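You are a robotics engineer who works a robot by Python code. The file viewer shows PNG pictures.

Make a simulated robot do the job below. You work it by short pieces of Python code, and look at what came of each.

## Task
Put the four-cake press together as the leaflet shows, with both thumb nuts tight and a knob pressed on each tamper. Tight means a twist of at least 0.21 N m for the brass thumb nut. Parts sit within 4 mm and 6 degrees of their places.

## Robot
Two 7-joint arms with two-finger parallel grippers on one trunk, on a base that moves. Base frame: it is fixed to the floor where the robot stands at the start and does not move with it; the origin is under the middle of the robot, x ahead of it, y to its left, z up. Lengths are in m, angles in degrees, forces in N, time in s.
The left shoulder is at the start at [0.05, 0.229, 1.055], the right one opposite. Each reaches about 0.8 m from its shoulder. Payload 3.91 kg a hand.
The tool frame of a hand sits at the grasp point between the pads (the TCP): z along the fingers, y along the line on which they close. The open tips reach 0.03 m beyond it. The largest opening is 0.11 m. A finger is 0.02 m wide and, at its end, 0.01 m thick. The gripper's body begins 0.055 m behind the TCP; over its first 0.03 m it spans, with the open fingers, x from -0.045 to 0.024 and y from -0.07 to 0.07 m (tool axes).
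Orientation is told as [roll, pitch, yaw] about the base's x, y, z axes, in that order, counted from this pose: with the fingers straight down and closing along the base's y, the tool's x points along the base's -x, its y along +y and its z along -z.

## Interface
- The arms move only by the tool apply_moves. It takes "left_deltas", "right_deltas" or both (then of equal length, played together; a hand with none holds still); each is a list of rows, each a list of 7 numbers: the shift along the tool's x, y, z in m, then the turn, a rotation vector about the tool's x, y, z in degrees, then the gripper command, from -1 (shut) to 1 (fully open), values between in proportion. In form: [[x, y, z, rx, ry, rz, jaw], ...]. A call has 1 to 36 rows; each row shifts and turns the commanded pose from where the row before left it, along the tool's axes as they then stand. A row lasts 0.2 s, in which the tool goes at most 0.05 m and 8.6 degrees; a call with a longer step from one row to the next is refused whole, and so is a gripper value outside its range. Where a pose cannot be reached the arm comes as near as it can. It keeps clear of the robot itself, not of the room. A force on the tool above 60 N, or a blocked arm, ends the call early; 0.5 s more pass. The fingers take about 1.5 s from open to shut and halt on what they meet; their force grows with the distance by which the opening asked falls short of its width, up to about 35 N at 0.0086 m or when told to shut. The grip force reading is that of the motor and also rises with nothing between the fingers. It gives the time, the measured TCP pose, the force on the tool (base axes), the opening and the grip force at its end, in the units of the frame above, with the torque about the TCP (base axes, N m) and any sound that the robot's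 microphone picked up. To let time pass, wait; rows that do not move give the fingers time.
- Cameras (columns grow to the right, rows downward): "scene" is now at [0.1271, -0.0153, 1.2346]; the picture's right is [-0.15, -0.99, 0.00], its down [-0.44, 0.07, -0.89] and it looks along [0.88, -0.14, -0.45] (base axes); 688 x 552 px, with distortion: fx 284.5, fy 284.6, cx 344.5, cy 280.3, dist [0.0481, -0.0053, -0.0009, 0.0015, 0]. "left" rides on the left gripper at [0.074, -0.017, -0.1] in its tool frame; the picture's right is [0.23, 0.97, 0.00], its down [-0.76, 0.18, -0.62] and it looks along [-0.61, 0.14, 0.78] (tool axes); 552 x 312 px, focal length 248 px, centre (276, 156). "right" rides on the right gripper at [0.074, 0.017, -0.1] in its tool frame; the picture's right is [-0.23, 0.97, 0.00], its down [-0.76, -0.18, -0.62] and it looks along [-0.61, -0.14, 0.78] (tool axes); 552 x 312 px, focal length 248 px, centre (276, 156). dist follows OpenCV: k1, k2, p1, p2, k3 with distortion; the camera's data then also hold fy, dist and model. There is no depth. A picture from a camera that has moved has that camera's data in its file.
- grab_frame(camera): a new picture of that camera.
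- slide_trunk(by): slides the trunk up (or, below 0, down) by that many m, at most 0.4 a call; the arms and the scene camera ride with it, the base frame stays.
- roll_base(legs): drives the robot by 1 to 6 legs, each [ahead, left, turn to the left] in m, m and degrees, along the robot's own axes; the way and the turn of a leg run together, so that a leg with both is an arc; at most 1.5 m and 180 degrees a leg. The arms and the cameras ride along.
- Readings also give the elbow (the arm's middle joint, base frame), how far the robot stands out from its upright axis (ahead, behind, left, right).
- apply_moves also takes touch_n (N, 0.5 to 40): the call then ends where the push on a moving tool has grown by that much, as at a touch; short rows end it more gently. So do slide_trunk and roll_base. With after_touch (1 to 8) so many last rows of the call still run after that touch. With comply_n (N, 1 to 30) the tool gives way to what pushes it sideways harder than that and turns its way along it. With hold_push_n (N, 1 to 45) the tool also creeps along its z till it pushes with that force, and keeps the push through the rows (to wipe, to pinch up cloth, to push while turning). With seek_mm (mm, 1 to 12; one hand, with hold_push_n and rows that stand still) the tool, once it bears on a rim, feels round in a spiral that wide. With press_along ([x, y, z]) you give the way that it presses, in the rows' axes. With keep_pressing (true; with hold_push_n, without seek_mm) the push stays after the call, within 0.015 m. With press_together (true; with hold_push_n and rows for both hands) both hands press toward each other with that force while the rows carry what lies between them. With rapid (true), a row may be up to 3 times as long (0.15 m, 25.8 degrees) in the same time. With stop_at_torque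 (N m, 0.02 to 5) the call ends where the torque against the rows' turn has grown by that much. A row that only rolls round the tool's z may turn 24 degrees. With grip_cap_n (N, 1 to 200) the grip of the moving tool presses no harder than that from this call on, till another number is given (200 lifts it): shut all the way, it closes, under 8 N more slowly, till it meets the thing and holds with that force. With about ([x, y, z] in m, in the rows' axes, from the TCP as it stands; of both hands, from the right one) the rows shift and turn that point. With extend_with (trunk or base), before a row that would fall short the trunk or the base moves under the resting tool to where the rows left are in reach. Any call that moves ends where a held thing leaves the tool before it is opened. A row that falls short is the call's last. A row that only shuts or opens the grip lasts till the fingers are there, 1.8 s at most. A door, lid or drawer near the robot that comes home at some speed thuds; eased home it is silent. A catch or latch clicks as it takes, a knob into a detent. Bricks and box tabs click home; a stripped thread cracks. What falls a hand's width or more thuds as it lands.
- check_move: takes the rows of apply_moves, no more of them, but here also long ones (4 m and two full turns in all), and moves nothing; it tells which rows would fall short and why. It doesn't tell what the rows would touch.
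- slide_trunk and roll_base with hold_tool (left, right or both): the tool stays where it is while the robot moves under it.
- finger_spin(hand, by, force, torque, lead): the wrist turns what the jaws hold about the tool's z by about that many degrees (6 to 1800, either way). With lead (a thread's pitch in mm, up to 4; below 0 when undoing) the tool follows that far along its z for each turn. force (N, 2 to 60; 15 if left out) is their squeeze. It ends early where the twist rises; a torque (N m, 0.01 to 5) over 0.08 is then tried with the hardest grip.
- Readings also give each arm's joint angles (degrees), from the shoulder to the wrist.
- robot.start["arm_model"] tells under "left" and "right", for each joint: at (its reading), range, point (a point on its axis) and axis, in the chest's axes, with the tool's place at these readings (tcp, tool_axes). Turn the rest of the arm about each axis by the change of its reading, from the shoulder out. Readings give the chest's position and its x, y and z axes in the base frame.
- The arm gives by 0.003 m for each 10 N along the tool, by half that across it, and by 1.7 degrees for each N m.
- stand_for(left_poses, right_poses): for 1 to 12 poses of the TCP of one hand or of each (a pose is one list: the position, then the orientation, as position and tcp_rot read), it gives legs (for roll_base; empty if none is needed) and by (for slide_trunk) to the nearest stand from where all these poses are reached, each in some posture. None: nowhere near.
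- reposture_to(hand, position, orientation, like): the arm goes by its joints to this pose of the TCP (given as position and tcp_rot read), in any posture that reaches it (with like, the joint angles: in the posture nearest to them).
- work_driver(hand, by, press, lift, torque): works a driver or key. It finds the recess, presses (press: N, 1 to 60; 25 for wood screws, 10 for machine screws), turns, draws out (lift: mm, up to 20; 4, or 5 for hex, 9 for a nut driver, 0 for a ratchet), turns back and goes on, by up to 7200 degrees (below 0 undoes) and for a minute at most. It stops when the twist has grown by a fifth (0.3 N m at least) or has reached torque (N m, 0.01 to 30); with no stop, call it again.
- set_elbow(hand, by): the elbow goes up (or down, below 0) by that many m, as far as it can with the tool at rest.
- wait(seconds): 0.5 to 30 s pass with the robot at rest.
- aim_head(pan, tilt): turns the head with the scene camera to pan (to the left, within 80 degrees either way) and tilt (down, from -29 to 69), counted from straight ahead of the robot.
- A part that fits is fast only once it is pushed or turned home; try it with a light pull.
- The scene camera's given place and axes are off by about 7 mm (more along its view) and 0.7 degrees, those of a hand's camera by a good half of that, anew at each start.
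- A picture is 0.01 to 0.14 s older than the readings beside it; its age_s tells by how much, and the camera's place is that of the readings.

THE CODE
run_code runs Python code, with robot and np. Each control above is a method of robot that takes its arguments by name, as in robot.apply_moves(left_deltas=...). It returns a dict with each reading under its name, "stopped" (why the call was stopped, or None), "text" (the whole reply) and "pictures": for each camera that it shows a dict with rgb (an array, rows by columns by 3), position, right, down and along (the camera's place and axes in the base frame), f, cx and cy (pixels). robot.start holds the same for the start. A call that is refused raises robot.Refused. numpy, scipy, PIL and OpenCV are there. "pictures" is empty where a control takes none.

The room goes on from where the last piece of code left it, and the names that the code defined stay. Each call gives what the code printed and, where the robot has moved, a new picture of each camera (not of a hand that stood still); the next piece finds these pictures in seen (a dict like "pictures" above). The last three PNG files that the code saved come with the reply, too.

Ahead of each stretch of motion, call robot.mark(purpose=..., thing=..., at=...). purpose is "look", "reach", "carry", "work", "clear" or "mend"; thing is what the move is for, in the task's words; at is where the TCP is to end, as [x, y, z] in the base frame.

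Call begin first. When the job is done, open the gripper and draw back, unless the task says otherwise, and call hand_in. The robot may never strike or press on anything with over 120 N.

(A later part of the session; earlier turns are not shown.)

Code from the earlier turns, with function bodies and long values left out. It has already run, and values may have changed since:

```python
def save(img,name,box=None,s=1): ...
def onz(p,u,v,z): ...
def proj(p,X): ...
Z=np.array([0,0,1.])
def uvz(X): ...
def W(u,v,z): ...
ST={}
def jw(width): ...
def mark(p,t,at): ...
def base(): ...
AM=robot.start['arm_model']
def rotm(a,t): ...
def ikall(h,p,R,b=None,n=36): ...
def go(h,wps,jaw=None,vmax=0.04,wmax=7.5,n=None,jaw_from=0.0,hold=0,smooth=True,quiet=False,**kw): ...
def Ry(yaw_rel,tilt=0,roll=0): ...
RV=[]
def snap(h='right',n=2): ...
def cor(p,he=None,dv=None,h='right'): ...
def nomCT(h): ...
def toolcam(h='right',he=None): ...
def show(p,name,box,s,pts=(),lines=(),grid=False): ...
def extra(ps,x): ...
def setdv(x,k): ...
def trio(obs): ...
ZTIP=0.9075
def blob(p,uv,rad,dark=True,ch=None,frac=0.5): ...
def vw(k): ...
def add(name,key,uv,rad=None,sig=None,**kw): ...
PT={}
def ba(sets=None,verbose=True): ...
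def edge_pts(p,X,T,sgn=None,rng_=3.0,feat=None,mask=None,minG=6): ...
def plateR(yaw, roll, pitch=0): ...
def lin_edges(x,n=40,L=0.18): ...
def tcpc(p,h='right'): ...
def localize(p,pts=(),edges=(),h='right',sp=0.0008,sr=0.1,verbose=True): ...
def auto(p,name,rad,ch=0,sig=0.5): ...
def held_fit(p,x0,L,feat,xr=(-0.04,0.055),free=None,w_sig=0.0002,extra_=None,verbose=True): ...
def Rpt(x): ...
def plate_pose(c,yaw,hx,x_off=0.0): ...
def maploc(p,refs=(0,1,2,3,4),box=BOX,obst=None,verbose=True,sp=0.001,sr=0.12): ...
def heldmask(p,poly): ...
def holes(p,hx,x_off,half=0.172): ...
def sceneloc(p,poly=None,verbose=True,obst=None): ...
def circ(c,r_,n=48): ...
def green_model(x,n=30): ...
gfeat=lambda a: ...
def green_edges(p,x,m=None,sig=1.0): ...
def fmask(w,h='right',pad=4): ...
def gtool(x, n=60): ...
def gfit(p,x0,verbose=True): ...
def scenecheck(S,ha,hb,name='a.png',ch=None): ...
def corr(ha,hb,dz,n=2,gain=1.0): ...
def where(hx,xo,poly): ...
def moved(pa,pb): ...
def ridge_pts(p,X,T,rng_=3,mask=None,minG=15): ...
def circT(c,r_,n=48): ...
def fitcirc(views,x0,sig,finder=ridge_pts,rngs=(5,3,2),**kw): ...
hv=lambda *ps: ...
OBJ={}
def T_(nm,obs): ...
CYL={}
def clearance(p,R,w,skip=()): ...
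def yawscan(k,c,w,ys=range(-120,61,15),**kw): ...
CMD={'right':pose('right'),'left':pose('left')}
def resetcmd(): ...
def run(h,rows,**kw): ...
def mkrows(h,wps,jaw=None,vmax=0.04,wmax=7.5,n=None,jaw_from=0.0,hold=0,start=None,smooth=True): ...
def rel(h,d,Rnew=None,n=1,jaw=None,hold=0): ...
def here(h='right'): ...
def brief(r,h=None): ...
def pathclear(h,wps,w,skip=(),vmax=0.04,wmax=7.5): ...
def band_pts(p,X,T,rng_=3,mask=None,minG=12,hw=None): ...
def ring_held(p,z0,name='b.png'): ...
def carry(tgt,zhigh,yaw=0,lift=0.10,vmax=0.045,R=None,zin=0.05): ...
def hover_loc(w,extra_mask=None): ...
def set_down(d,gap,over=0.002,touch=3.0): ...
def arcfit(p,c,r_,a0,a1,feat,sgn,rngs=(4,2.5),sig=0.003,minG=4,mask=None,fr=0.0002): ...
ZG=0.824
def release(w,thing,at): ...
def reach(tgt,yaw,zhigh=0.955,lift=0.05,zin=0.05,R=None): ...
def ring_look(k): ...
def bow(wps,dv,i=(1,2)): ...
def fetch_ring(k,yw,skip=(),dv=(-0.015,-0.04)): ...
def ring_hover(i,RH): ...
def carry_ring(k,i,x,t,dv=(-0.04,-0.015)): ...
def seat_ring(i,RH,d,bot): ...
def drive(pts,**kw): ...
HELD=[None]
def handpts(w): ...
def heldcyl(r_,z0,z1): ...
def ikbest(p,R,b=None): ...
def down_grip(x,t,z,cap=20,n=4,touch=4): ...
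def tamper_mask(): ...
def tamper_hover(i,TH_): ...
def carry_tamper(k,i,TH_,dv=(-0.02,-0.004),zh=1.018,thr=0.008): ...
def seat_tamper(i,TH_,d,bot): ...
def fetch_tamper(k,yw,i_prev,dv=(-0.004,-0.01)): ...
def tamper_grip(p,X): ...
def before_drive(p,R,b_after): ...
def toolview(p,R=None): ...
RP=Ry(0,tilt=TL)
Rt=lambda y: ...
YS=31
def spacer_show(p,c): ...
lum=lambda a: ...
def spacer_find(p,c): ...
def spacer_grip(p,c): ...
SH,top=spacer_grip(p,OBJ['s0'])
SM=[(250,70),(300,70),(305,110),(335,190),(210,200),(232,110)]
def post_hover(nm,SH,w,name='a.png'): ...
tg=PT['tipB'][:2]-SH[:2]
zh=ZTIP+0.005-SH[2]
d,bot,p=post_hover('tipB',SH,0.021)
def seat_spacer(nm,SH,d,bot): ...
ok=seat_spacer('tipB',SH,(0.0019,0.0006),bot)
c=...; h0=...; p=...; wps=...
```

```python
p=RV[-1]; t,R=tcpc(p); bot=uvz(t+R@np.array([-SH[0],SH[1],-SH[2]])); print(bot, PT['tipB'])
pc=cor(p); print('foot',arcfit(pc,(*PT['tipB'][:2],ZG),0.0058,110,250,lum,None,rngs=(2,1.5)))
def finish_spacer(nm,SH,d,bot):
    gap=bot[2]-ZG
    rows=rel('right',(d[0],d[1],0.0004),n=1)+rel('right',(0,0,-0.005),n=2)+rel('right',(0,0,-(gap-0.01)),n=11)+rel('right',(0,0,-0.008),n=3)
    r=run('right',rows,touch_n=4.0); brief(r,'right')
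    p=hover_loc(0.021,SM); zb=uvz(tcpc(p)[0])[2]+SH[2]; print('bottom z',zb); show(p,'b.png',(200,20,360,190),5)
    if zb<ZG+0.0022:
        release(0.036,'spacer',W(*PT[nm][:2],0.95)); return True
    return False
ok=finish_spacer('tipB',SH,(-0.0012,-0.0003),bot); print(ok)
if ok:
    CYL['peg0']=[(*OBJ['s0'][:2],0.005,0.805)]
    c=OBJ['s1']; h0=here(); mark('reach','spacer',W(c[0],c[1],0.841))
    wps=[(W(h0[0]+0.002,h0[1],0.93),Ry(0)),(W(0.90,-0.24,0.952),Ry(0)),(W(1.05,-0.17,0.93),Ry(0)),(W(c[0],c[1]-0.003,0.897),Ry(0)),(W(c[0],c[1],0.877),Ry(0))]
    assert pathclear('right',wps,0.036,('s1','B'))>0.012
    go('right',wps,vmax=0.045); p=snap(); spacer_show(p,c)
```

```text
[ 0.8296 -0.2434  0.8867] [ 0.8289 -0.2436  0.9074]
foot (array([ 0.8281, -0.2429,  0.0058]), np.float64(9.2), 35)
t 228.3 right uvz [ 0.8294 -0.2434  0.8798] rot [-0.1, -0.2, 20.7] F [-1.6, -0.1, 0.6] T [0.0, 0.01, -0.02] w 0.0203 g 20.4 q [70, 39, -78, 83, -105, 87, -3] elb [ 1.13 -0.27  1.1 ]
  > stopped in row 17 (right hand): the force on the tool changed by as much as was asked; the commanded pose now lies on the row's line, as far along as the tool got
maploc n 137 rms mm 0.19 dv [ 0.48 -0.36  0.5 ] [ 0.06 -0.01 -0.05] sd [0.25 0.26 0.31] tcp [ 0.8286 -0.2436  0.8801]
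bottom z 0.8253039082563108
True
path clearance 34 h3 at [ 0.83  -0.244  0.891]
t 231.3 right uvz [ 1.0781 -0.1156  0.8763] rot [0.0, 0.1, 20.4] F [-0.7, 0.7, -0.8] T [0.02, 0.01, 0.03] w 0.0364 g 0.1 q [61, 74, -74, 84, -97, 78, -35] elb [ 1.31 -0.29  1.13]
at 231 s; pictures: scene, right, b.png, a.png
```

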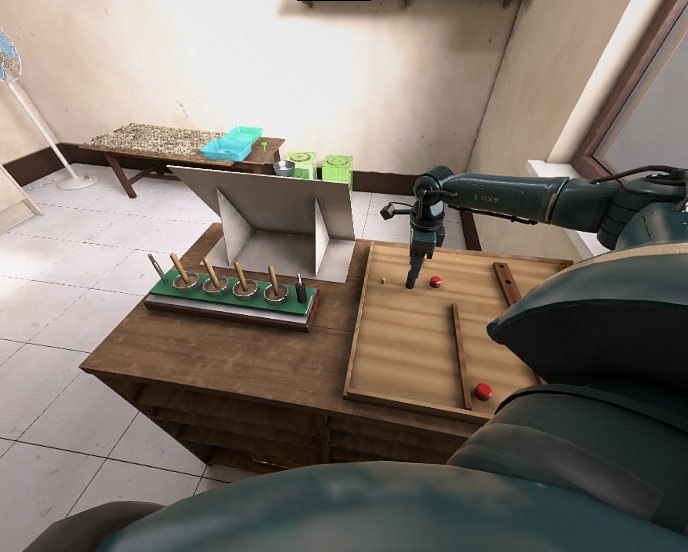

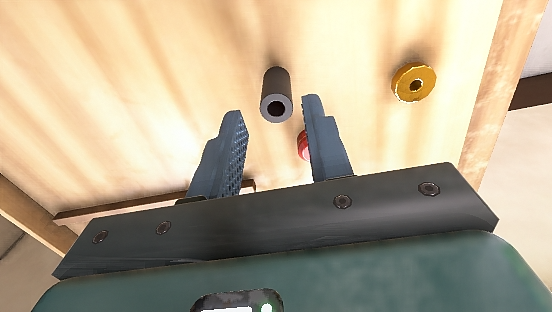

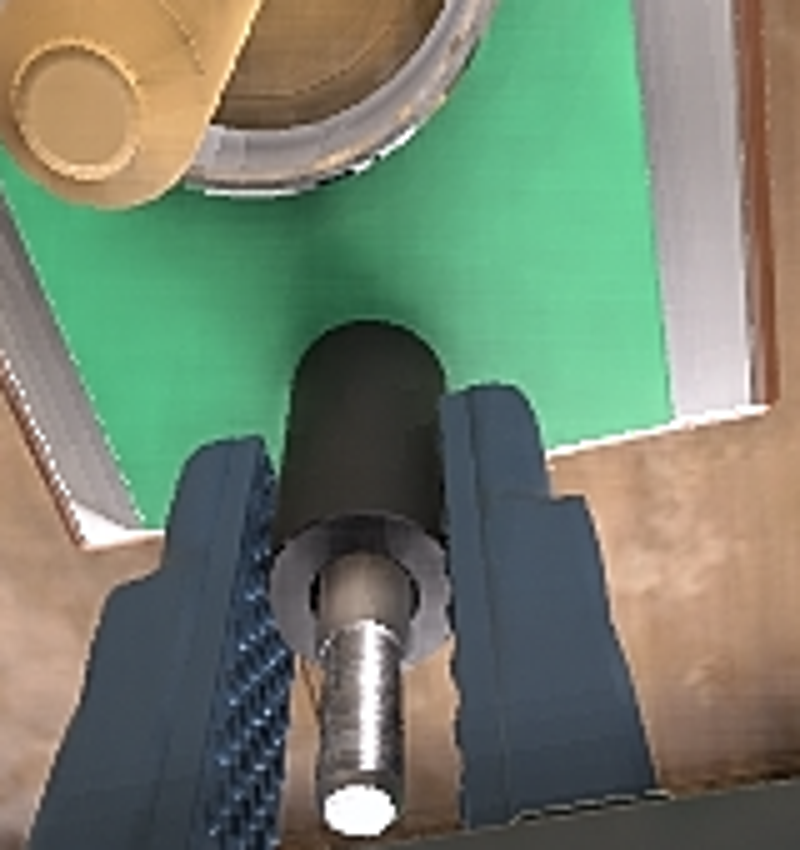

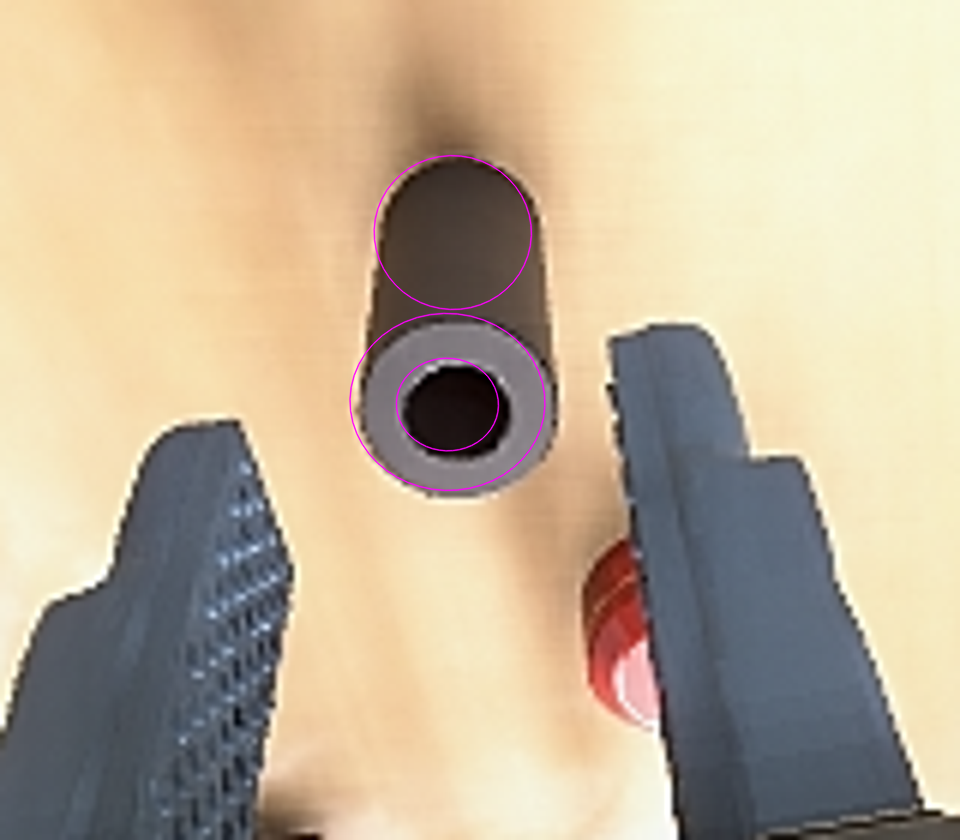

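```python
import inspect
print(here(), base(), SH, HELD)
```

```text
[ 1.0779 -0.1151  0.8766] (np.float64(1.0398189362071972), np.float64(-0.7685539928365033), np.float64(135.08017440020544), np.float64(1.1783)) [-0.0001 -0.     -0.0548] [None]
at 231 s; pictures: none, as the robot has not moved
```

```python
p=snap(); p['mask']=fmask(0.036)
X=spacer_find(p,OBJ['s1']); print(X)
assert np.linalg.norm(X[:2]-OBJ['s1'][:2])<0.004
mark('reach','spacer',W(X[0],X[1],0.841))
SH,top=spacer_grip(p,OBJ['s1']); print(SH,top)
```

```text
[ 1.0788 -0.1137  0.836 ]
spacer [ 1.0788 -0.1137  0.836 ] shift [0.0507 1.4114]
t 233.9 right uvz [ 1.0773 -0.1127  0.8407] rot [0.1, 0.1, 20.3] F [0.5, 0.6, -0.5] T [-0.01, 0.0, -0.02] w 0.0211 g 23.8 q [58, 72, -75, 81, -98, 73, -36] elb [ 1.3  -0.3   1.12]
bottom [ 0.6464 -0.1152 10.6767] 1.1 36 0.8406280169246809
top [ 0.8659 -0.2023 -4.628 ]
[ 0.0006 -0.0001 -0.0536] [ 0.0009 -0.0002 -0.0046]
at 234 s; pictures: scene, right, b.png
```

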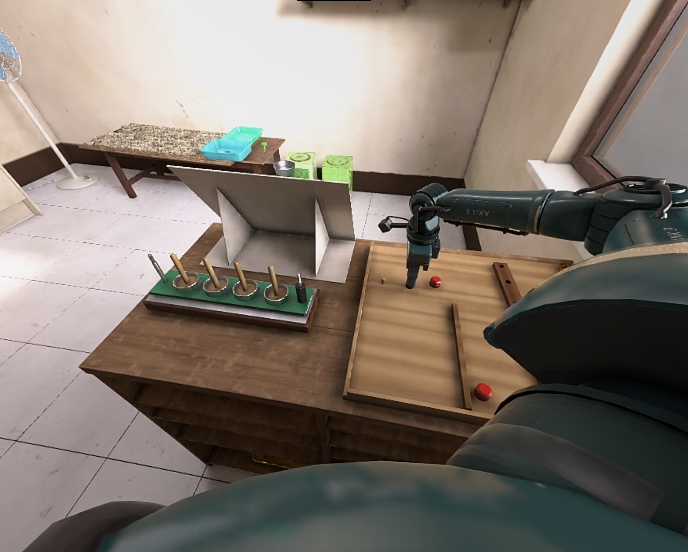

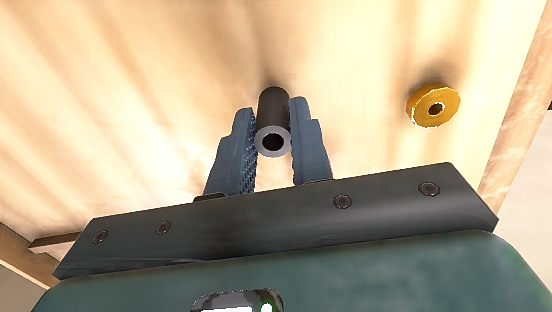

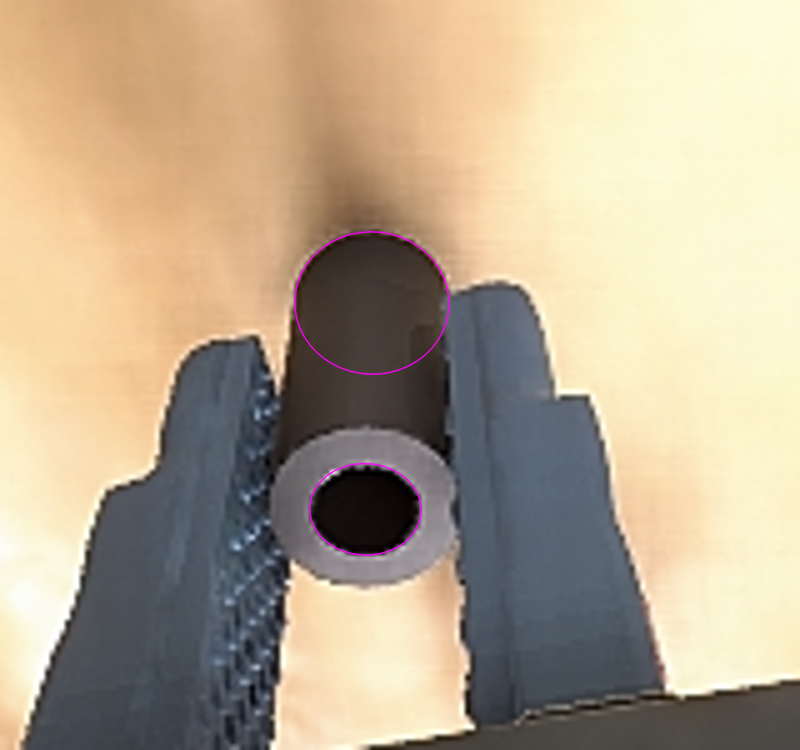

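```python
PN0=snap()
CYL.pop('s1',None); CYL['peg1']=[(1.0780,-0.1137,0.005,0.805)]; CYL['sB']=[(0.8289,-0.2436,0.0105,0.874)]
ch=base()[3]
for b in [(0.80,-0.775,135),(0.82,-0.772,135),(0.84,-0.769,135),(0.82,-0.772,128)]:
    print(b)
    for nm,t,y in [('Ahi',(0.485,-0.2457,0.99),0),('Alo',(0.485,-0.2457,0.878),0),('bar',(1.331,-0.174,0.818),-86),('barhi',(1.331,-0.174,0.95),-86),('barpl',(0.657,-0.2446,0.905),0),('n0',(1.10,-0.012,0.818),0),('n0',(1.10,-0.012,0.818),-45)]:
        print('  ',nm,y,end=' '); ikbest(W(*t),Ry(y),(*b,ch))
```

```text
(0.8, -0.775, 135)
   Ahi 0   d 0.552 [([95, 20, -100, 58, -82, 85, -8], 30), ([104, 17, -120, 58, -64, 76, -10], 27)]
   Alo 0   d 0.563 [([83, 18, -100, 53, -88, 76, -9], 39), ([74, 18, -80, 53, -105, 85, -10], 30)]
   bar -86   d 0.596 [([10, 90, -100, 33, 0, 57, -49], 31), ([-10, 90, -80, 33, 0, 57, -49], 31)]
   barhi -86   d 0.573 []
   barpl 0   d 0.437 [([86, 53, -100, 96, -94, 77, -1], 38), ([72, 53, -80, 96, -102, 86, -2], 29)]
   n0 0   d 0.616 []
   n0 -45   d 0.616 []
(0.82, -0.772, 135)
   Ahi 0   d 0.567 [([94, 15, -100, 52, -81, 86, -10], 29), ([103, 13, -120, 52, -63, 78, -12], 27)]
   Alo 0   d 0.577 [([83, 13, -100, 46, -87, 77, -12], 36), ([75, 13, -80, 46, -105, 84, -13], 31)]
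   bar -86   d 0.581 [([16, 95, -100, 44, -8, 51, -44], 42), ([-9, 95, -80, 44, -2, 51, -47], 42)]
   barhi -86   d 0.557 []
   barpl 0   d 0.447 [([86, 49, -100, 94, -93, 77, 0], 38), ([72, 49, -80, 94, -102, 87, -1], 28)]
   n0 0   d 0.608 [([45, 64, -40, 21, -104, 76, -95], 19), ([69, 66, -120, 21, -45, 66, -98], 19)]
   n0 -45   d 0.608 [([56, 66, -80, 21, -74, 71, -50], 19), ([63, 66, -100, 20, -60, 68, -51], 18)]
(0.84, -0.769, 135)
   Ahi 0   d 0.582 [([94, 10, -100, 43, -81, 86, -12], 29), ([101, 8, -120, 43, -61, 79, -15], 27)]
   Alo 0   d 0.592 [([82, 7, -100, 37, -86, 77, -15], 30), ([76, 7, -80, 37, -105, 84, -16], 30)]
   bar -86   d 0.566 [([-6, 98, -80, 52, -5, 46, -44], 49), ([22, 98, -100, 52, -17, 47, -39], 47)]
   barhi -86   d 0.541 []
   barpl 0   d 0.458 [([86, 45, -100, 90, -93, 78, 0], 37), ([73, 45, -80, 90, -102, 88, -1], 27)]
   n0 0   d 0.6 [([48, 68, -60, 30, -89, 73, -88], 28), ([56, 69, -80, 30, -76, 69, -88], 28)]
   n0 -45   d 0.6 [([65, 69, -100, 30, -64, 66, -44], 28), ([48, 68, -60, 30, -89, 73, -43], 28)]
(0.82, -0.772, 128)
   Ahi 0   d 0.595 [([93, 0, -100, 34, -80, 87, -19], 23), ([87, 0, -80, 34, -100, 93, -19], 22)]
   Alo 0   d 0.606 [([81, -5, -100, 23, -85, 78, -23], 18), ([77, -5, -80, 23, -105, 82, -24], 18)]
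   bar -86   d 0.578 [([-1, 92, -60, 46, -37, 53, -31], 44), ([21, 92, -80, 46, -40, 54, -30], 44)]
   barhi -86   d 0.554 [([46, 107, -80, 58, -61, 71, -19], 40), ([94, 107, -100, 58, -88, 84, -15], 31)]
   barpl 0   d 0.474 [([87, 38, -100, 86, -92, 78, -3], 37), ([99, 34, -120, 86, -79, 66, -4], 27)]
   n0 0   d 0.618 []
   n0 -45   d 0.618 []
at 234 s; pictures: none, as the robot has not moved
```

```python
bA=(0.835,-0.769,135)
tgtA=np.array([PT['tipA'][0]-SH[0],PT['tipA'][1]-SH[1],PT['tipA'][2]+0.005-SH[2]]); print(tgtA)
pb,Rb=before_drive(W(tgtA[0],tgtA[1],0.995),Ry(0),bA); ub=uvz(pb); print(ub)
h0=here(); HELD[0]=heldcyl(0.0105,0.0,0.054)
wps=[(W(h0[0],h0[1],h0[2]+0.03),CMD['right'][1]),(W(h0[0],h0[1]-0.001,h0[2]+0.055),CMD['right'][1]),(W(1.03,-0.20,0.965),Ry(0)),(W(0.93,-0.25,0.995),Ry(0)),(pb,Rb)]
print(pathclear('right',wps,0.021,skip=('peg1',)))
```

```text
[ 0.4842 -0.2456  0.9659]
[ 0.6882 -0.2457  0.995 ]
path clearance 24 T2 at [ 0.697 -0.246  0.995]
0.02399999999999991
at 234 s; pictures: none, as the robot has not moved
```

```python
mark('carry','spacer',W(PT['tipA'][0],PT['tipA'][1],0.878))
r=go('right',wps,vmax=0.045)
assert 0.018<ST['right_grip_width']<0.024
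r=drive([bA])
print(here())
```

```text
t 237.4 right uvz [ 0.6874 -0.2447  0.9941] rot [0.1, 0.0, 20.3] F [0.1, 0.2, -0.8] T [0.03, -0.02, 0.03] w 0.0212 g 22.8 q [86, 11, -77, 44, -102, 96, -12] elb [ 0.98 -0.33  1.16]
t 239.6 right uvz [ 0.4841 -0.2445  0.9951] rot [0.0, 0.0, 20.1] F [-0.8, -0.2, -0.3] T [-0.01, -0.05, 0.0] w 0.0212 g 23.9 q [86, 11, -77, 44, -102, 96, -12] elb [ 0.77 -0.33  1.16]
base [  0.8352  -0.7699 134.9493   1.1756] [0.71, 0.295, 0.394, 0.336] None
[ 0.4841 -0.2445  0.9951]
at 240 s; pictures: scene, right, left
```

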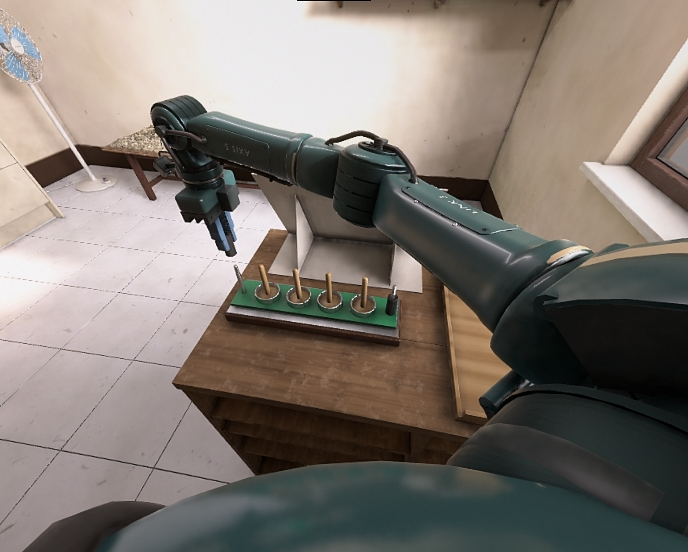

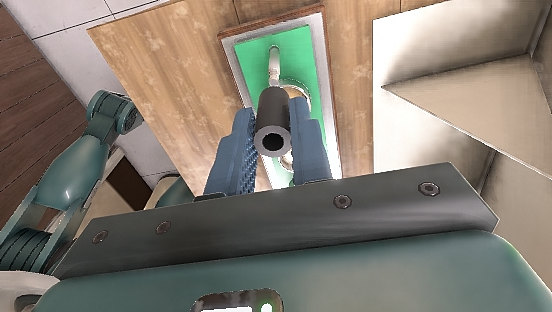

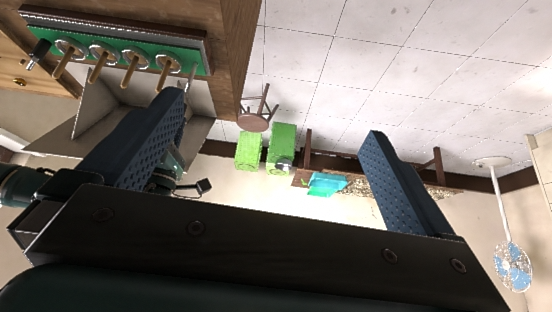

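```python
d,bot,p=post_hover('tipA',SH,0.021)
r=run('right',rel('right',(d[0]*0.9,d[1]*0.9,-(bot[2]-PT['tipA'][2]-0.005)),n=3)); brief(r,'right')
d,bot,p=post_hover('tipA',SH,0.021)
```

```text
maploc n 123 rms mm 0.28 dv [-0.26 -0.26  0.24] [ 0.04 -0.09  0.03] sd [0.4  0.44 0.44] tcp [ 0.4844 -0.2448  0.9934]
to go mm [-0.29 -0.8 ] above tip 32.5
t 240.5 right uvz [ 0.484  -0.2457  0.9673] rot [0.0, 0.0, 20.1] F [-0.9, 0.1, 0.1] T [0.0, -0.01, -0.03] w 0.0212 g 23.4 q [83, 11, -78, 44, -103, 93, -12] elb [ 0.77 -0.33  1.15]
maploc n 120 rms mm 0.31 dv [ 0.17 -0.58 -0.32] [ 0.03 -0.07  0.05] sd [0.35 0.4  0.41] tcp [ 0.4842 -0.2451  0.9665]
to go mm [-0.11 -0.5 ] above tip 5.6
at 240 s; pictures: scene, right, a.png
```

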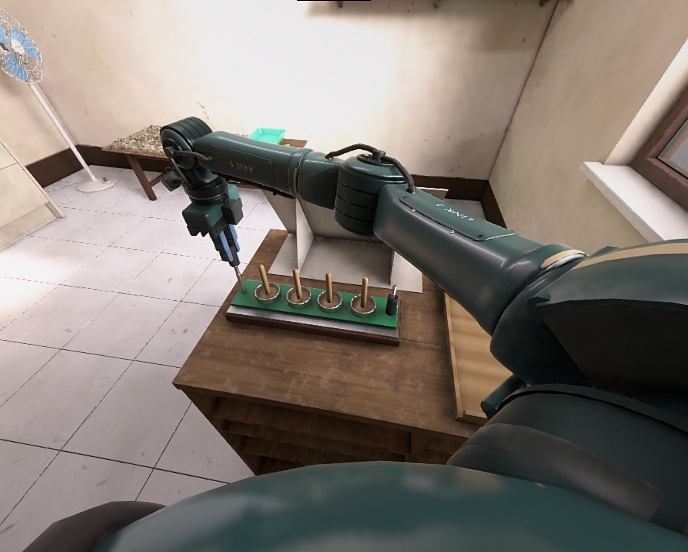

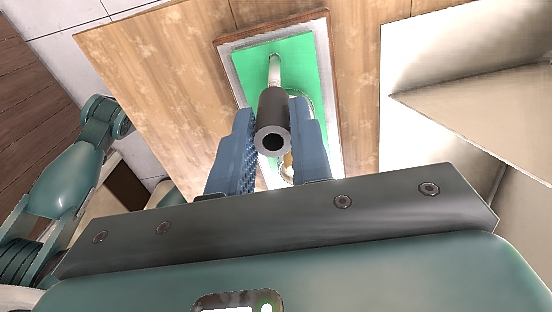

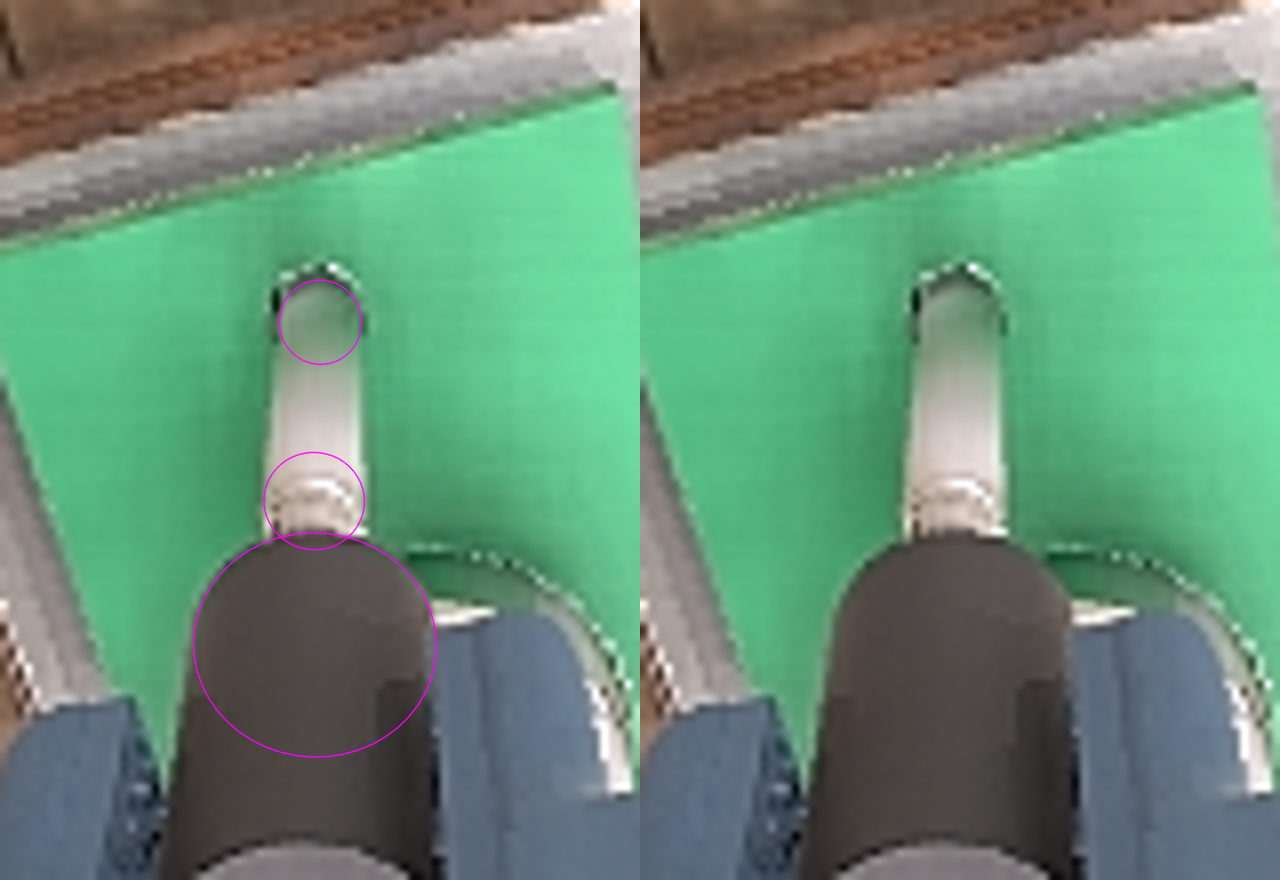

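```python
ok=seat_spacer('tipA',SH,d*0.8,bot); print(ok)
```

```text
t 245.4 right uvz [ 0.4835 -0.2453  0.8789] rot [0.0, 0.0, 20.1] F [-0.3, 0.2, 0.4] T [0.01, -0.01, -0.01] w 0.0212 g 23.6 q [76, 8, -80, 38, -105, 84, -15] elb [ 0.77 -0.34  1.1 ]
  > stopped in row 21 (right hand): the force on the tool changed by as much as was asked; the commanded pose now lies on the row's line, as far along as the tool got
maploc n 96 rms mm 0.41 dv [ 0.88 -1.04  0.2 ] [-0.16 -0.17  0.06] sd [0.33 0.37 0.38] tcp [ 0.4844 -0.2454  0.878 ]
bottom z 0.8243701699967584
True
at 246 s; pictures: scene, right, b.png
```

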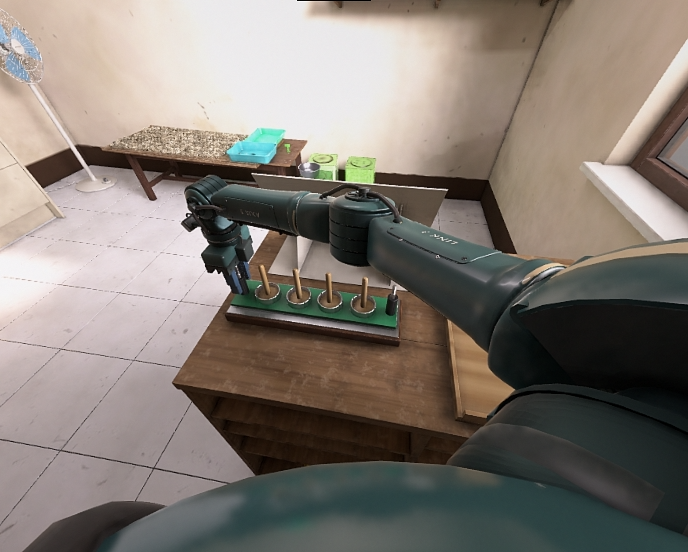

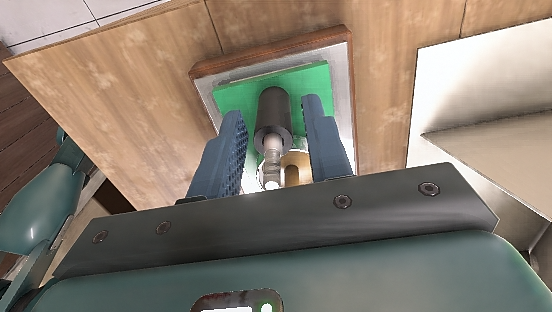

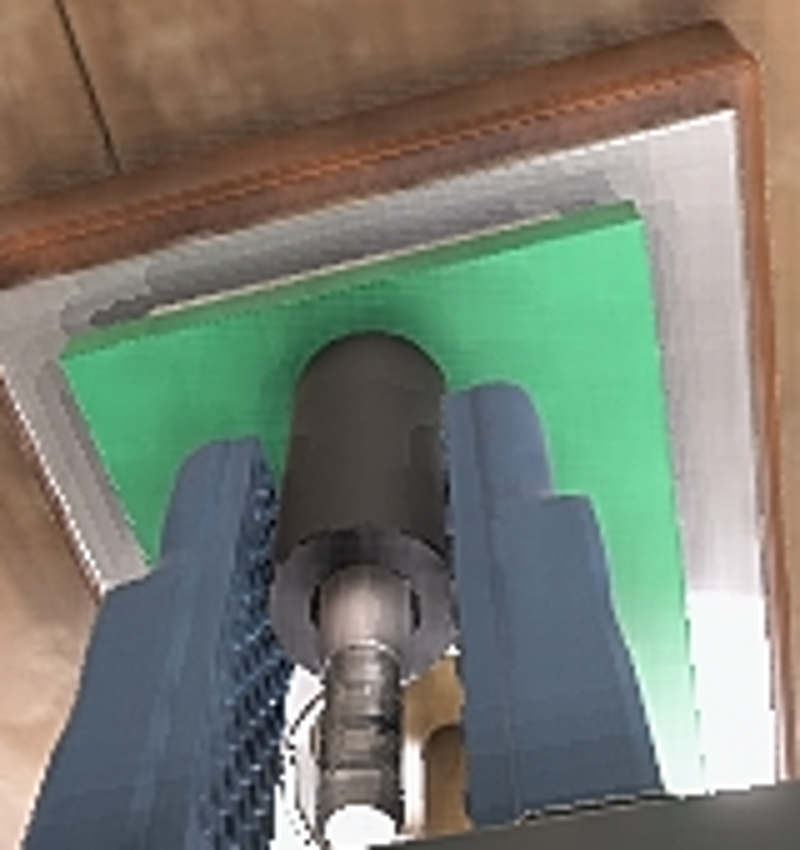

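```python
CYL['sA']=[(0.4848,-0.2457,0.0105,0.874)]; HELD[0]=None
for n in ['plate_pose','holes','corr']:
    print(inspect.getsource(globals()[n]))
print(AM['right']['range'])
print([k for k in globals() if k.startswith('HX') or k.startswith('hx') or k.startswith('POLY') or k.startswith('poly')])
for z in (0.82,0.86,0.9,0.95):
    for y in (-86,-60,-30):
        o,dd=ikall('right',W(1.331,-0.174,z),Ry(y),base(),15); print(z,y,round(dd,3),[(a[0].round().astype(int).tolist(),round(a[1])) for a in sorted(o,key=lambda a:-a[1])[:3]])
```

```text
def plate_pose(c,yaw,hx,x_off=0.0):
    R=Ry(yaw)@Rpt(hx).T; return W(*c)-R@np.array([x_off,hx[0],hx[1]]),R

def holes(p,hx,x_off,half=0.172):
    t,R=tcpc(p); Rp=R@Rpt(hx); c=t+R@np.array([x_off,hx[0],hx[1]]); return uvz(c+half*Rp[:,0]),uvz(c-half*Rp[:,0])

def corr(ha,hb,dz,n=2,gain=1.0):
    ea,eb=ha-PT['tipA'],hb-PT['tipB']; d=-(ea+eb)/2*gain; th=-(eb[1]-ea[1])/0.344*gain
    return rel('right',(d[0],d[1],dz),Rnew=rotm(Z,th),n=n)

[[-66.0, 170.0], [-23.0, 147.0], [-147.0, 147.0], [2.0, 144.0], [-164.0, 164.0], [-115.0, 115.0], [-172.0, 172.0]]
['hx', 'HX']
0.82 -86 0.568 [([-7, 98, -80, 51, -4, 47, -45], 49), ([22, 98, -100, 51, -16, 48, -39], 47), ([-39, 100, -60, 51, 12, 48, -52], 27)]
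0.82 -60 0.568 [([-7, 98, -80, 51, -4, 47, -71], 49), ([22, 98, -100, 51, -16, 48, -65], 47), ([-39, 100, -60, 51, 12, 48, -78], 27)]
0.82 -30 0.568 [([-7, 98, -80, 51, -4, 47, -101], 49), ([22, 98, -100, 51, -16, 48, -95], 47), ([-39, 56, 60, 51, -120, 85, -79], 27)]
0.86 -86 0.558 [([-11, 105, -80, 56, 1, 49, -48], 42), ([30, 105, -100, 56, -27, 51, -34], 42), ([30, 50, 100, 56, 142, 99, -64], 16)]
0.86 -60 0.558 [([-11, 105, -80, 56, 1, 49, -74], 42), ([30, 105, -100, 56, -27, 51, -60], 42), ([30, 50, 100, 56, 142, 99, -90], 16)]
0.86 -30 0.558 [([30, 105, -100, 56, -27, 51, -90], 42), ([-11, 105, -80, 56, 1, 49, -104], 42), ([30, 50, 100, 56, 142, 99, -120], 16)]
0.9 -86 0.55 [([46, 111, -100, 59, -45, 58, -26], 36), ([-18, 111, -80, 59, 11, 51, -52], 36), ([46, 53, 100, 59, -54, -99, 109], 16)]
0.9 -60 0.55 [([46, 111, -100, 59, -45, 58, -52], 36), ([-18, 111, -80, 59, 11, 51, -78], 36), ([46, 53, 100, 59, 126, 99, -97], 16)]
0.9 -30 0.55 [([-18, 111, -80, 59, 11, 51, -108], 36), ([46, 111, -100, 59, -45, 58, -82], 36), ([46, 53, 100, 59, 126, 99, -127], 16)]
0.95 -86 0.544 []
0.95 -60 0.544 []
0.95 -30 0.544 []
at 246 s; pictures: none, as the robot has not moved
```

```python
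BC=np.mean([PT['bar%d'%i] for i in range(6)],0); ax=PT['bar0']-PT['bar5']; BY=np.degrees(np.arctan2(ax[1],ax[0])); print(BC,BY)
yb=BY-180
h0=here()
wps=[(W(h0[0],h0[1],0.92),Ry(0)),(W(h0[0]+0.002,h0[1],0.95),Ry(0)),(W(0.56,-0.25,0.975),Ry(0)),(W(0.80,-0.26,0.975),Ry(-8)),(W(1.02,-0.25,0.965),Ry(-30)),(W(1.25,-0.195,0.93),Ry(yb+12)),(W(BC[0]-0.004,BC[1],0.885),Ry(yb)),(W(BC[0],BC[1],0.862),Ry(yb))]
pathclear('right',wps,0.05)
rows=mkrows('right',wps,jw(0.052),0.045,7.5,None,0.3,0,smooth=True); print(len(rows)); print(robot.check_move(right_deltas=rows[:36])['text'])
```

```text
[ 1.3313 -0.1742  0.7972] 93.74493111156839
path clearance 14 sA at [ 0.484 -0.245  0.89 ]
24
every row is in reach
at 246 s; pictures: scene
```

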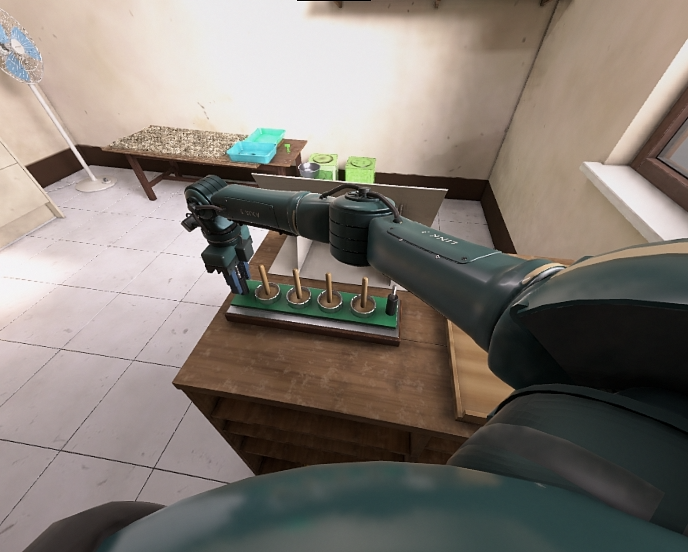

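```python
mark('reach','bar',W(BC[0],BC[1],0.818))
r=go('right',wps,jaw=jw(0.052),vmax=0.045,jaw_from=0.3)
p=snap(); pc=cor(p)
show(p,'a.png',(120,0,420,220),4,lines=[proj(pc,circ(PT['bar%d'%i],0.007)) for i in (1,2,3,4)])
print(uvz(tcpc(p)[0]))
```

```text
t 251.5 right uvz [ 1.3315 -0.1722  0.8626] rot [0.0, 0.2, -65.6] F [-0.1, 0.8, 0.6] T [-0.03, 0.04, 0.02] w 0.0523 g 0.1 q [80, 111, -117, 56, -65, 63, -20] elb [ 1.24 -0.43  1.18]
[ 1.3308 -0.1736  0.8624]
at 251 s; pictures: scene, right, a.png
```

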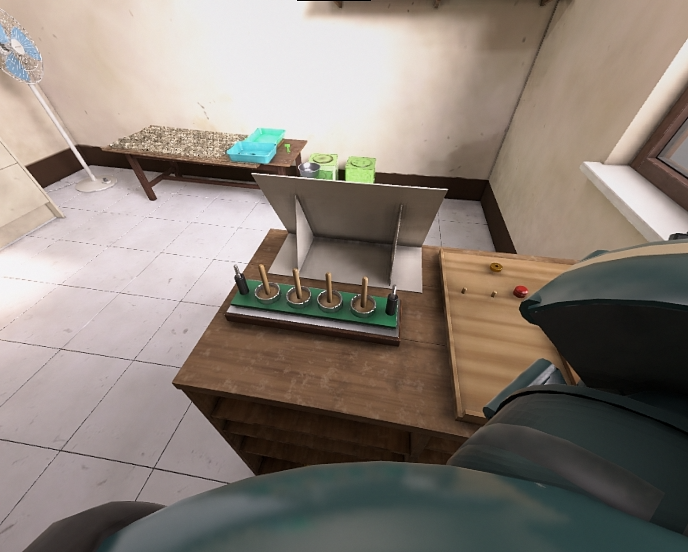

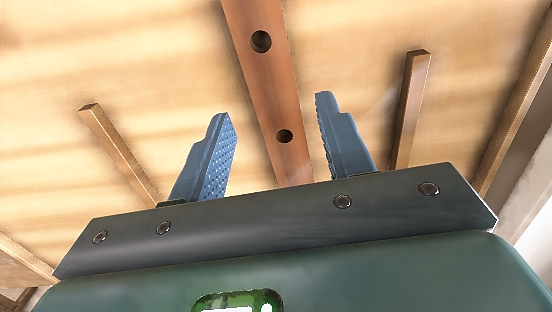

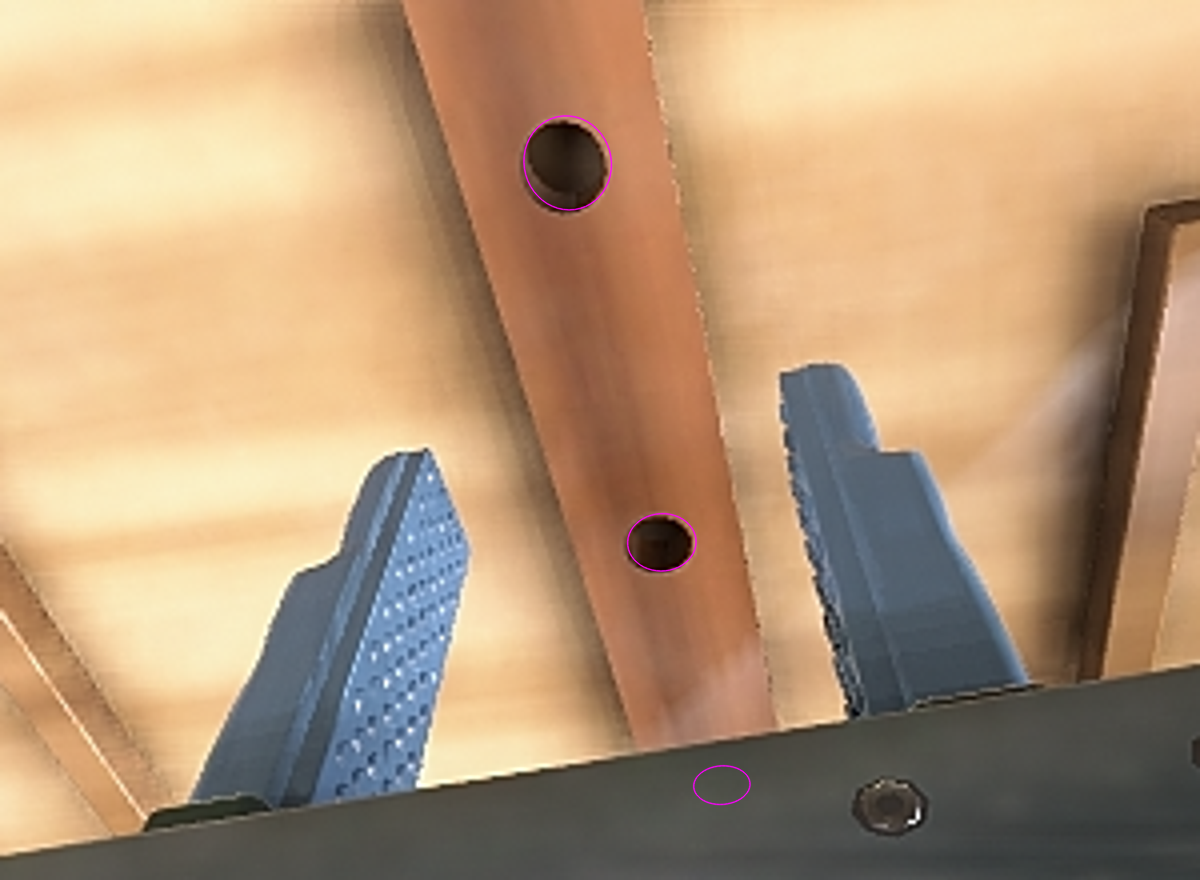

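```python
PB0=p
red=lambda a:a[...,0]
res=[]
for i in (2,3):
    x,c_,n_=arcfit(pc,(*PT['bar%d'%i][:2],0.797),0.007,0,360,red,None,rngs=(3,2),fr=0.001); print(i,x,c_,n_,(x[:2]-PT['bar%d'%i][:2])*1000); res.append(x)
t,R=tcpc(p)
grn=lambda a:a[...,1]
x0=np.array([0.0,uvz(t)[2]-0.797,0,0,0,0.032])
hx_,ln=held_fit(p,x0,0.38,grn,xr=(-0.07,0.05),w_sig=0.002)
show(p,'a.png',(180,0,360,200),5,lines=ln+[proj(pc,circ((x[0],x[1],0.797),x[2])) for x in res])
print('tool yaw',np.degrees(np.arctan2(*(uvz(-R[:,0])[[1,0]]))), yb)
```

```text
2 [ 1.328  -0.1378  0.0068] 8.0 36 [-0.7983 -0.6107]
3 [ 1.3329 -0.2117  0.0068] 0.7 36 [-0.8202 -0.6431]
held y,z mm [-0.6   65.153] yaw,roll,pitch [ 0.2389  0.0706 -0.0213] w 0.03402717319563938 cost 8.6 [34, 40] sd [0.0001 0.001  0.0967 1.0031 0.4225 0.0002]
tool yaw -85.96608626213913 -86.25506888843161
at 251 s; pictures: a.png
```

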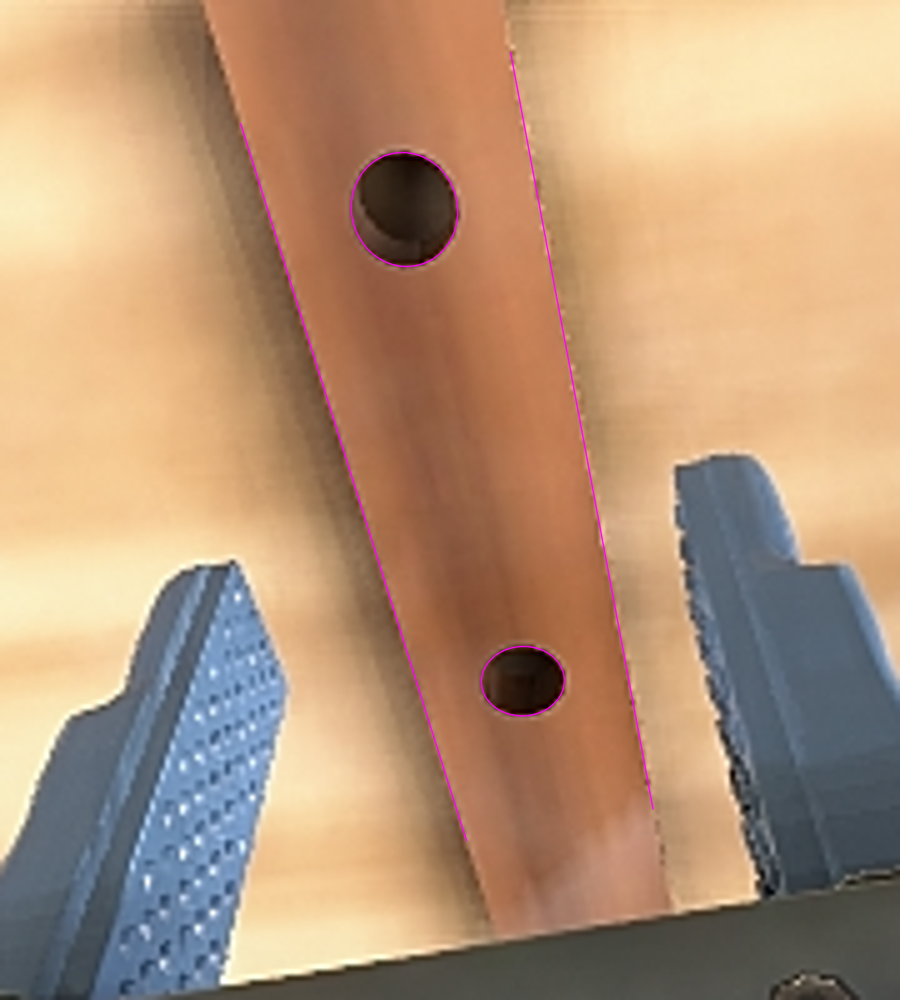

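```python
C=(res[0][:2]+res[1][:2])/2; tu=uvz(t); d=C-tu[:2]; print(d*1000)
rows=rel('right',(d[0]*0.8,d[1]*0.8,-0.022),Rnew=rotm(Z,np.radians(-0.2)),n=3)+rel('right',(0,0,0.8178-(tu[2]-0.022)),n=5)
r=run('right',rows,touch_n=4); brief(r,'right')
if not r['stopped']:
    r=run('right',[[0,0,0,0,0,0,-1]],grip_cap_n=200); brief(r,'right')
    p=snap(); t,R=tcpc(p); print(uvz(t))
    hx_,ln=held_fit(p,np.array([0.0,uvz(t)[2]-0.797,0,0,0,0.034]),0.38,grn,xr=(0.015,0.055),w_sig=0.0002)
    show(p,'a.png',(180,0,360,200),5,lines=ln)
```

```text
[-0.3006 -1.1363]
t 254.3 right uvz [ 1.3317 -0.1745  0.8176] rot [0.2, 0.3, -66.2] F [-1.8, 0.5, 1.8] T [-0.03, 0.09, -0.05] w 0.0525 g 1.0 q [88, 106, -134, 51, -56, 56, -24] elb [ 1.23 -0.41  1.16]
t 255.4 right uvz [ 1.332  -0.1751  0.8181] rot [-0.1, 0.0, -65.8] F [-0.7, 1.1, 2.7] T [0.07, 0.09, -0.02] w 0.0335 g 34.2 q [88, 106, -134, 51, -56, 56, -24] elb [ 1.23 -0.41  1.16]
[ 1.3317 -0.1741  0.8169]
held y,z mm [-0.0011 19.5448] yaw,roll,pitch [-0.3655  0.1113 -0.0506] w 0.03404730101020202 cost 17.4 [35, 40] sd [0.0001 0.0007 0.1844 0.9774 0.4568 0.0002]
at 255 s; pictures: scene, right, a.png
```

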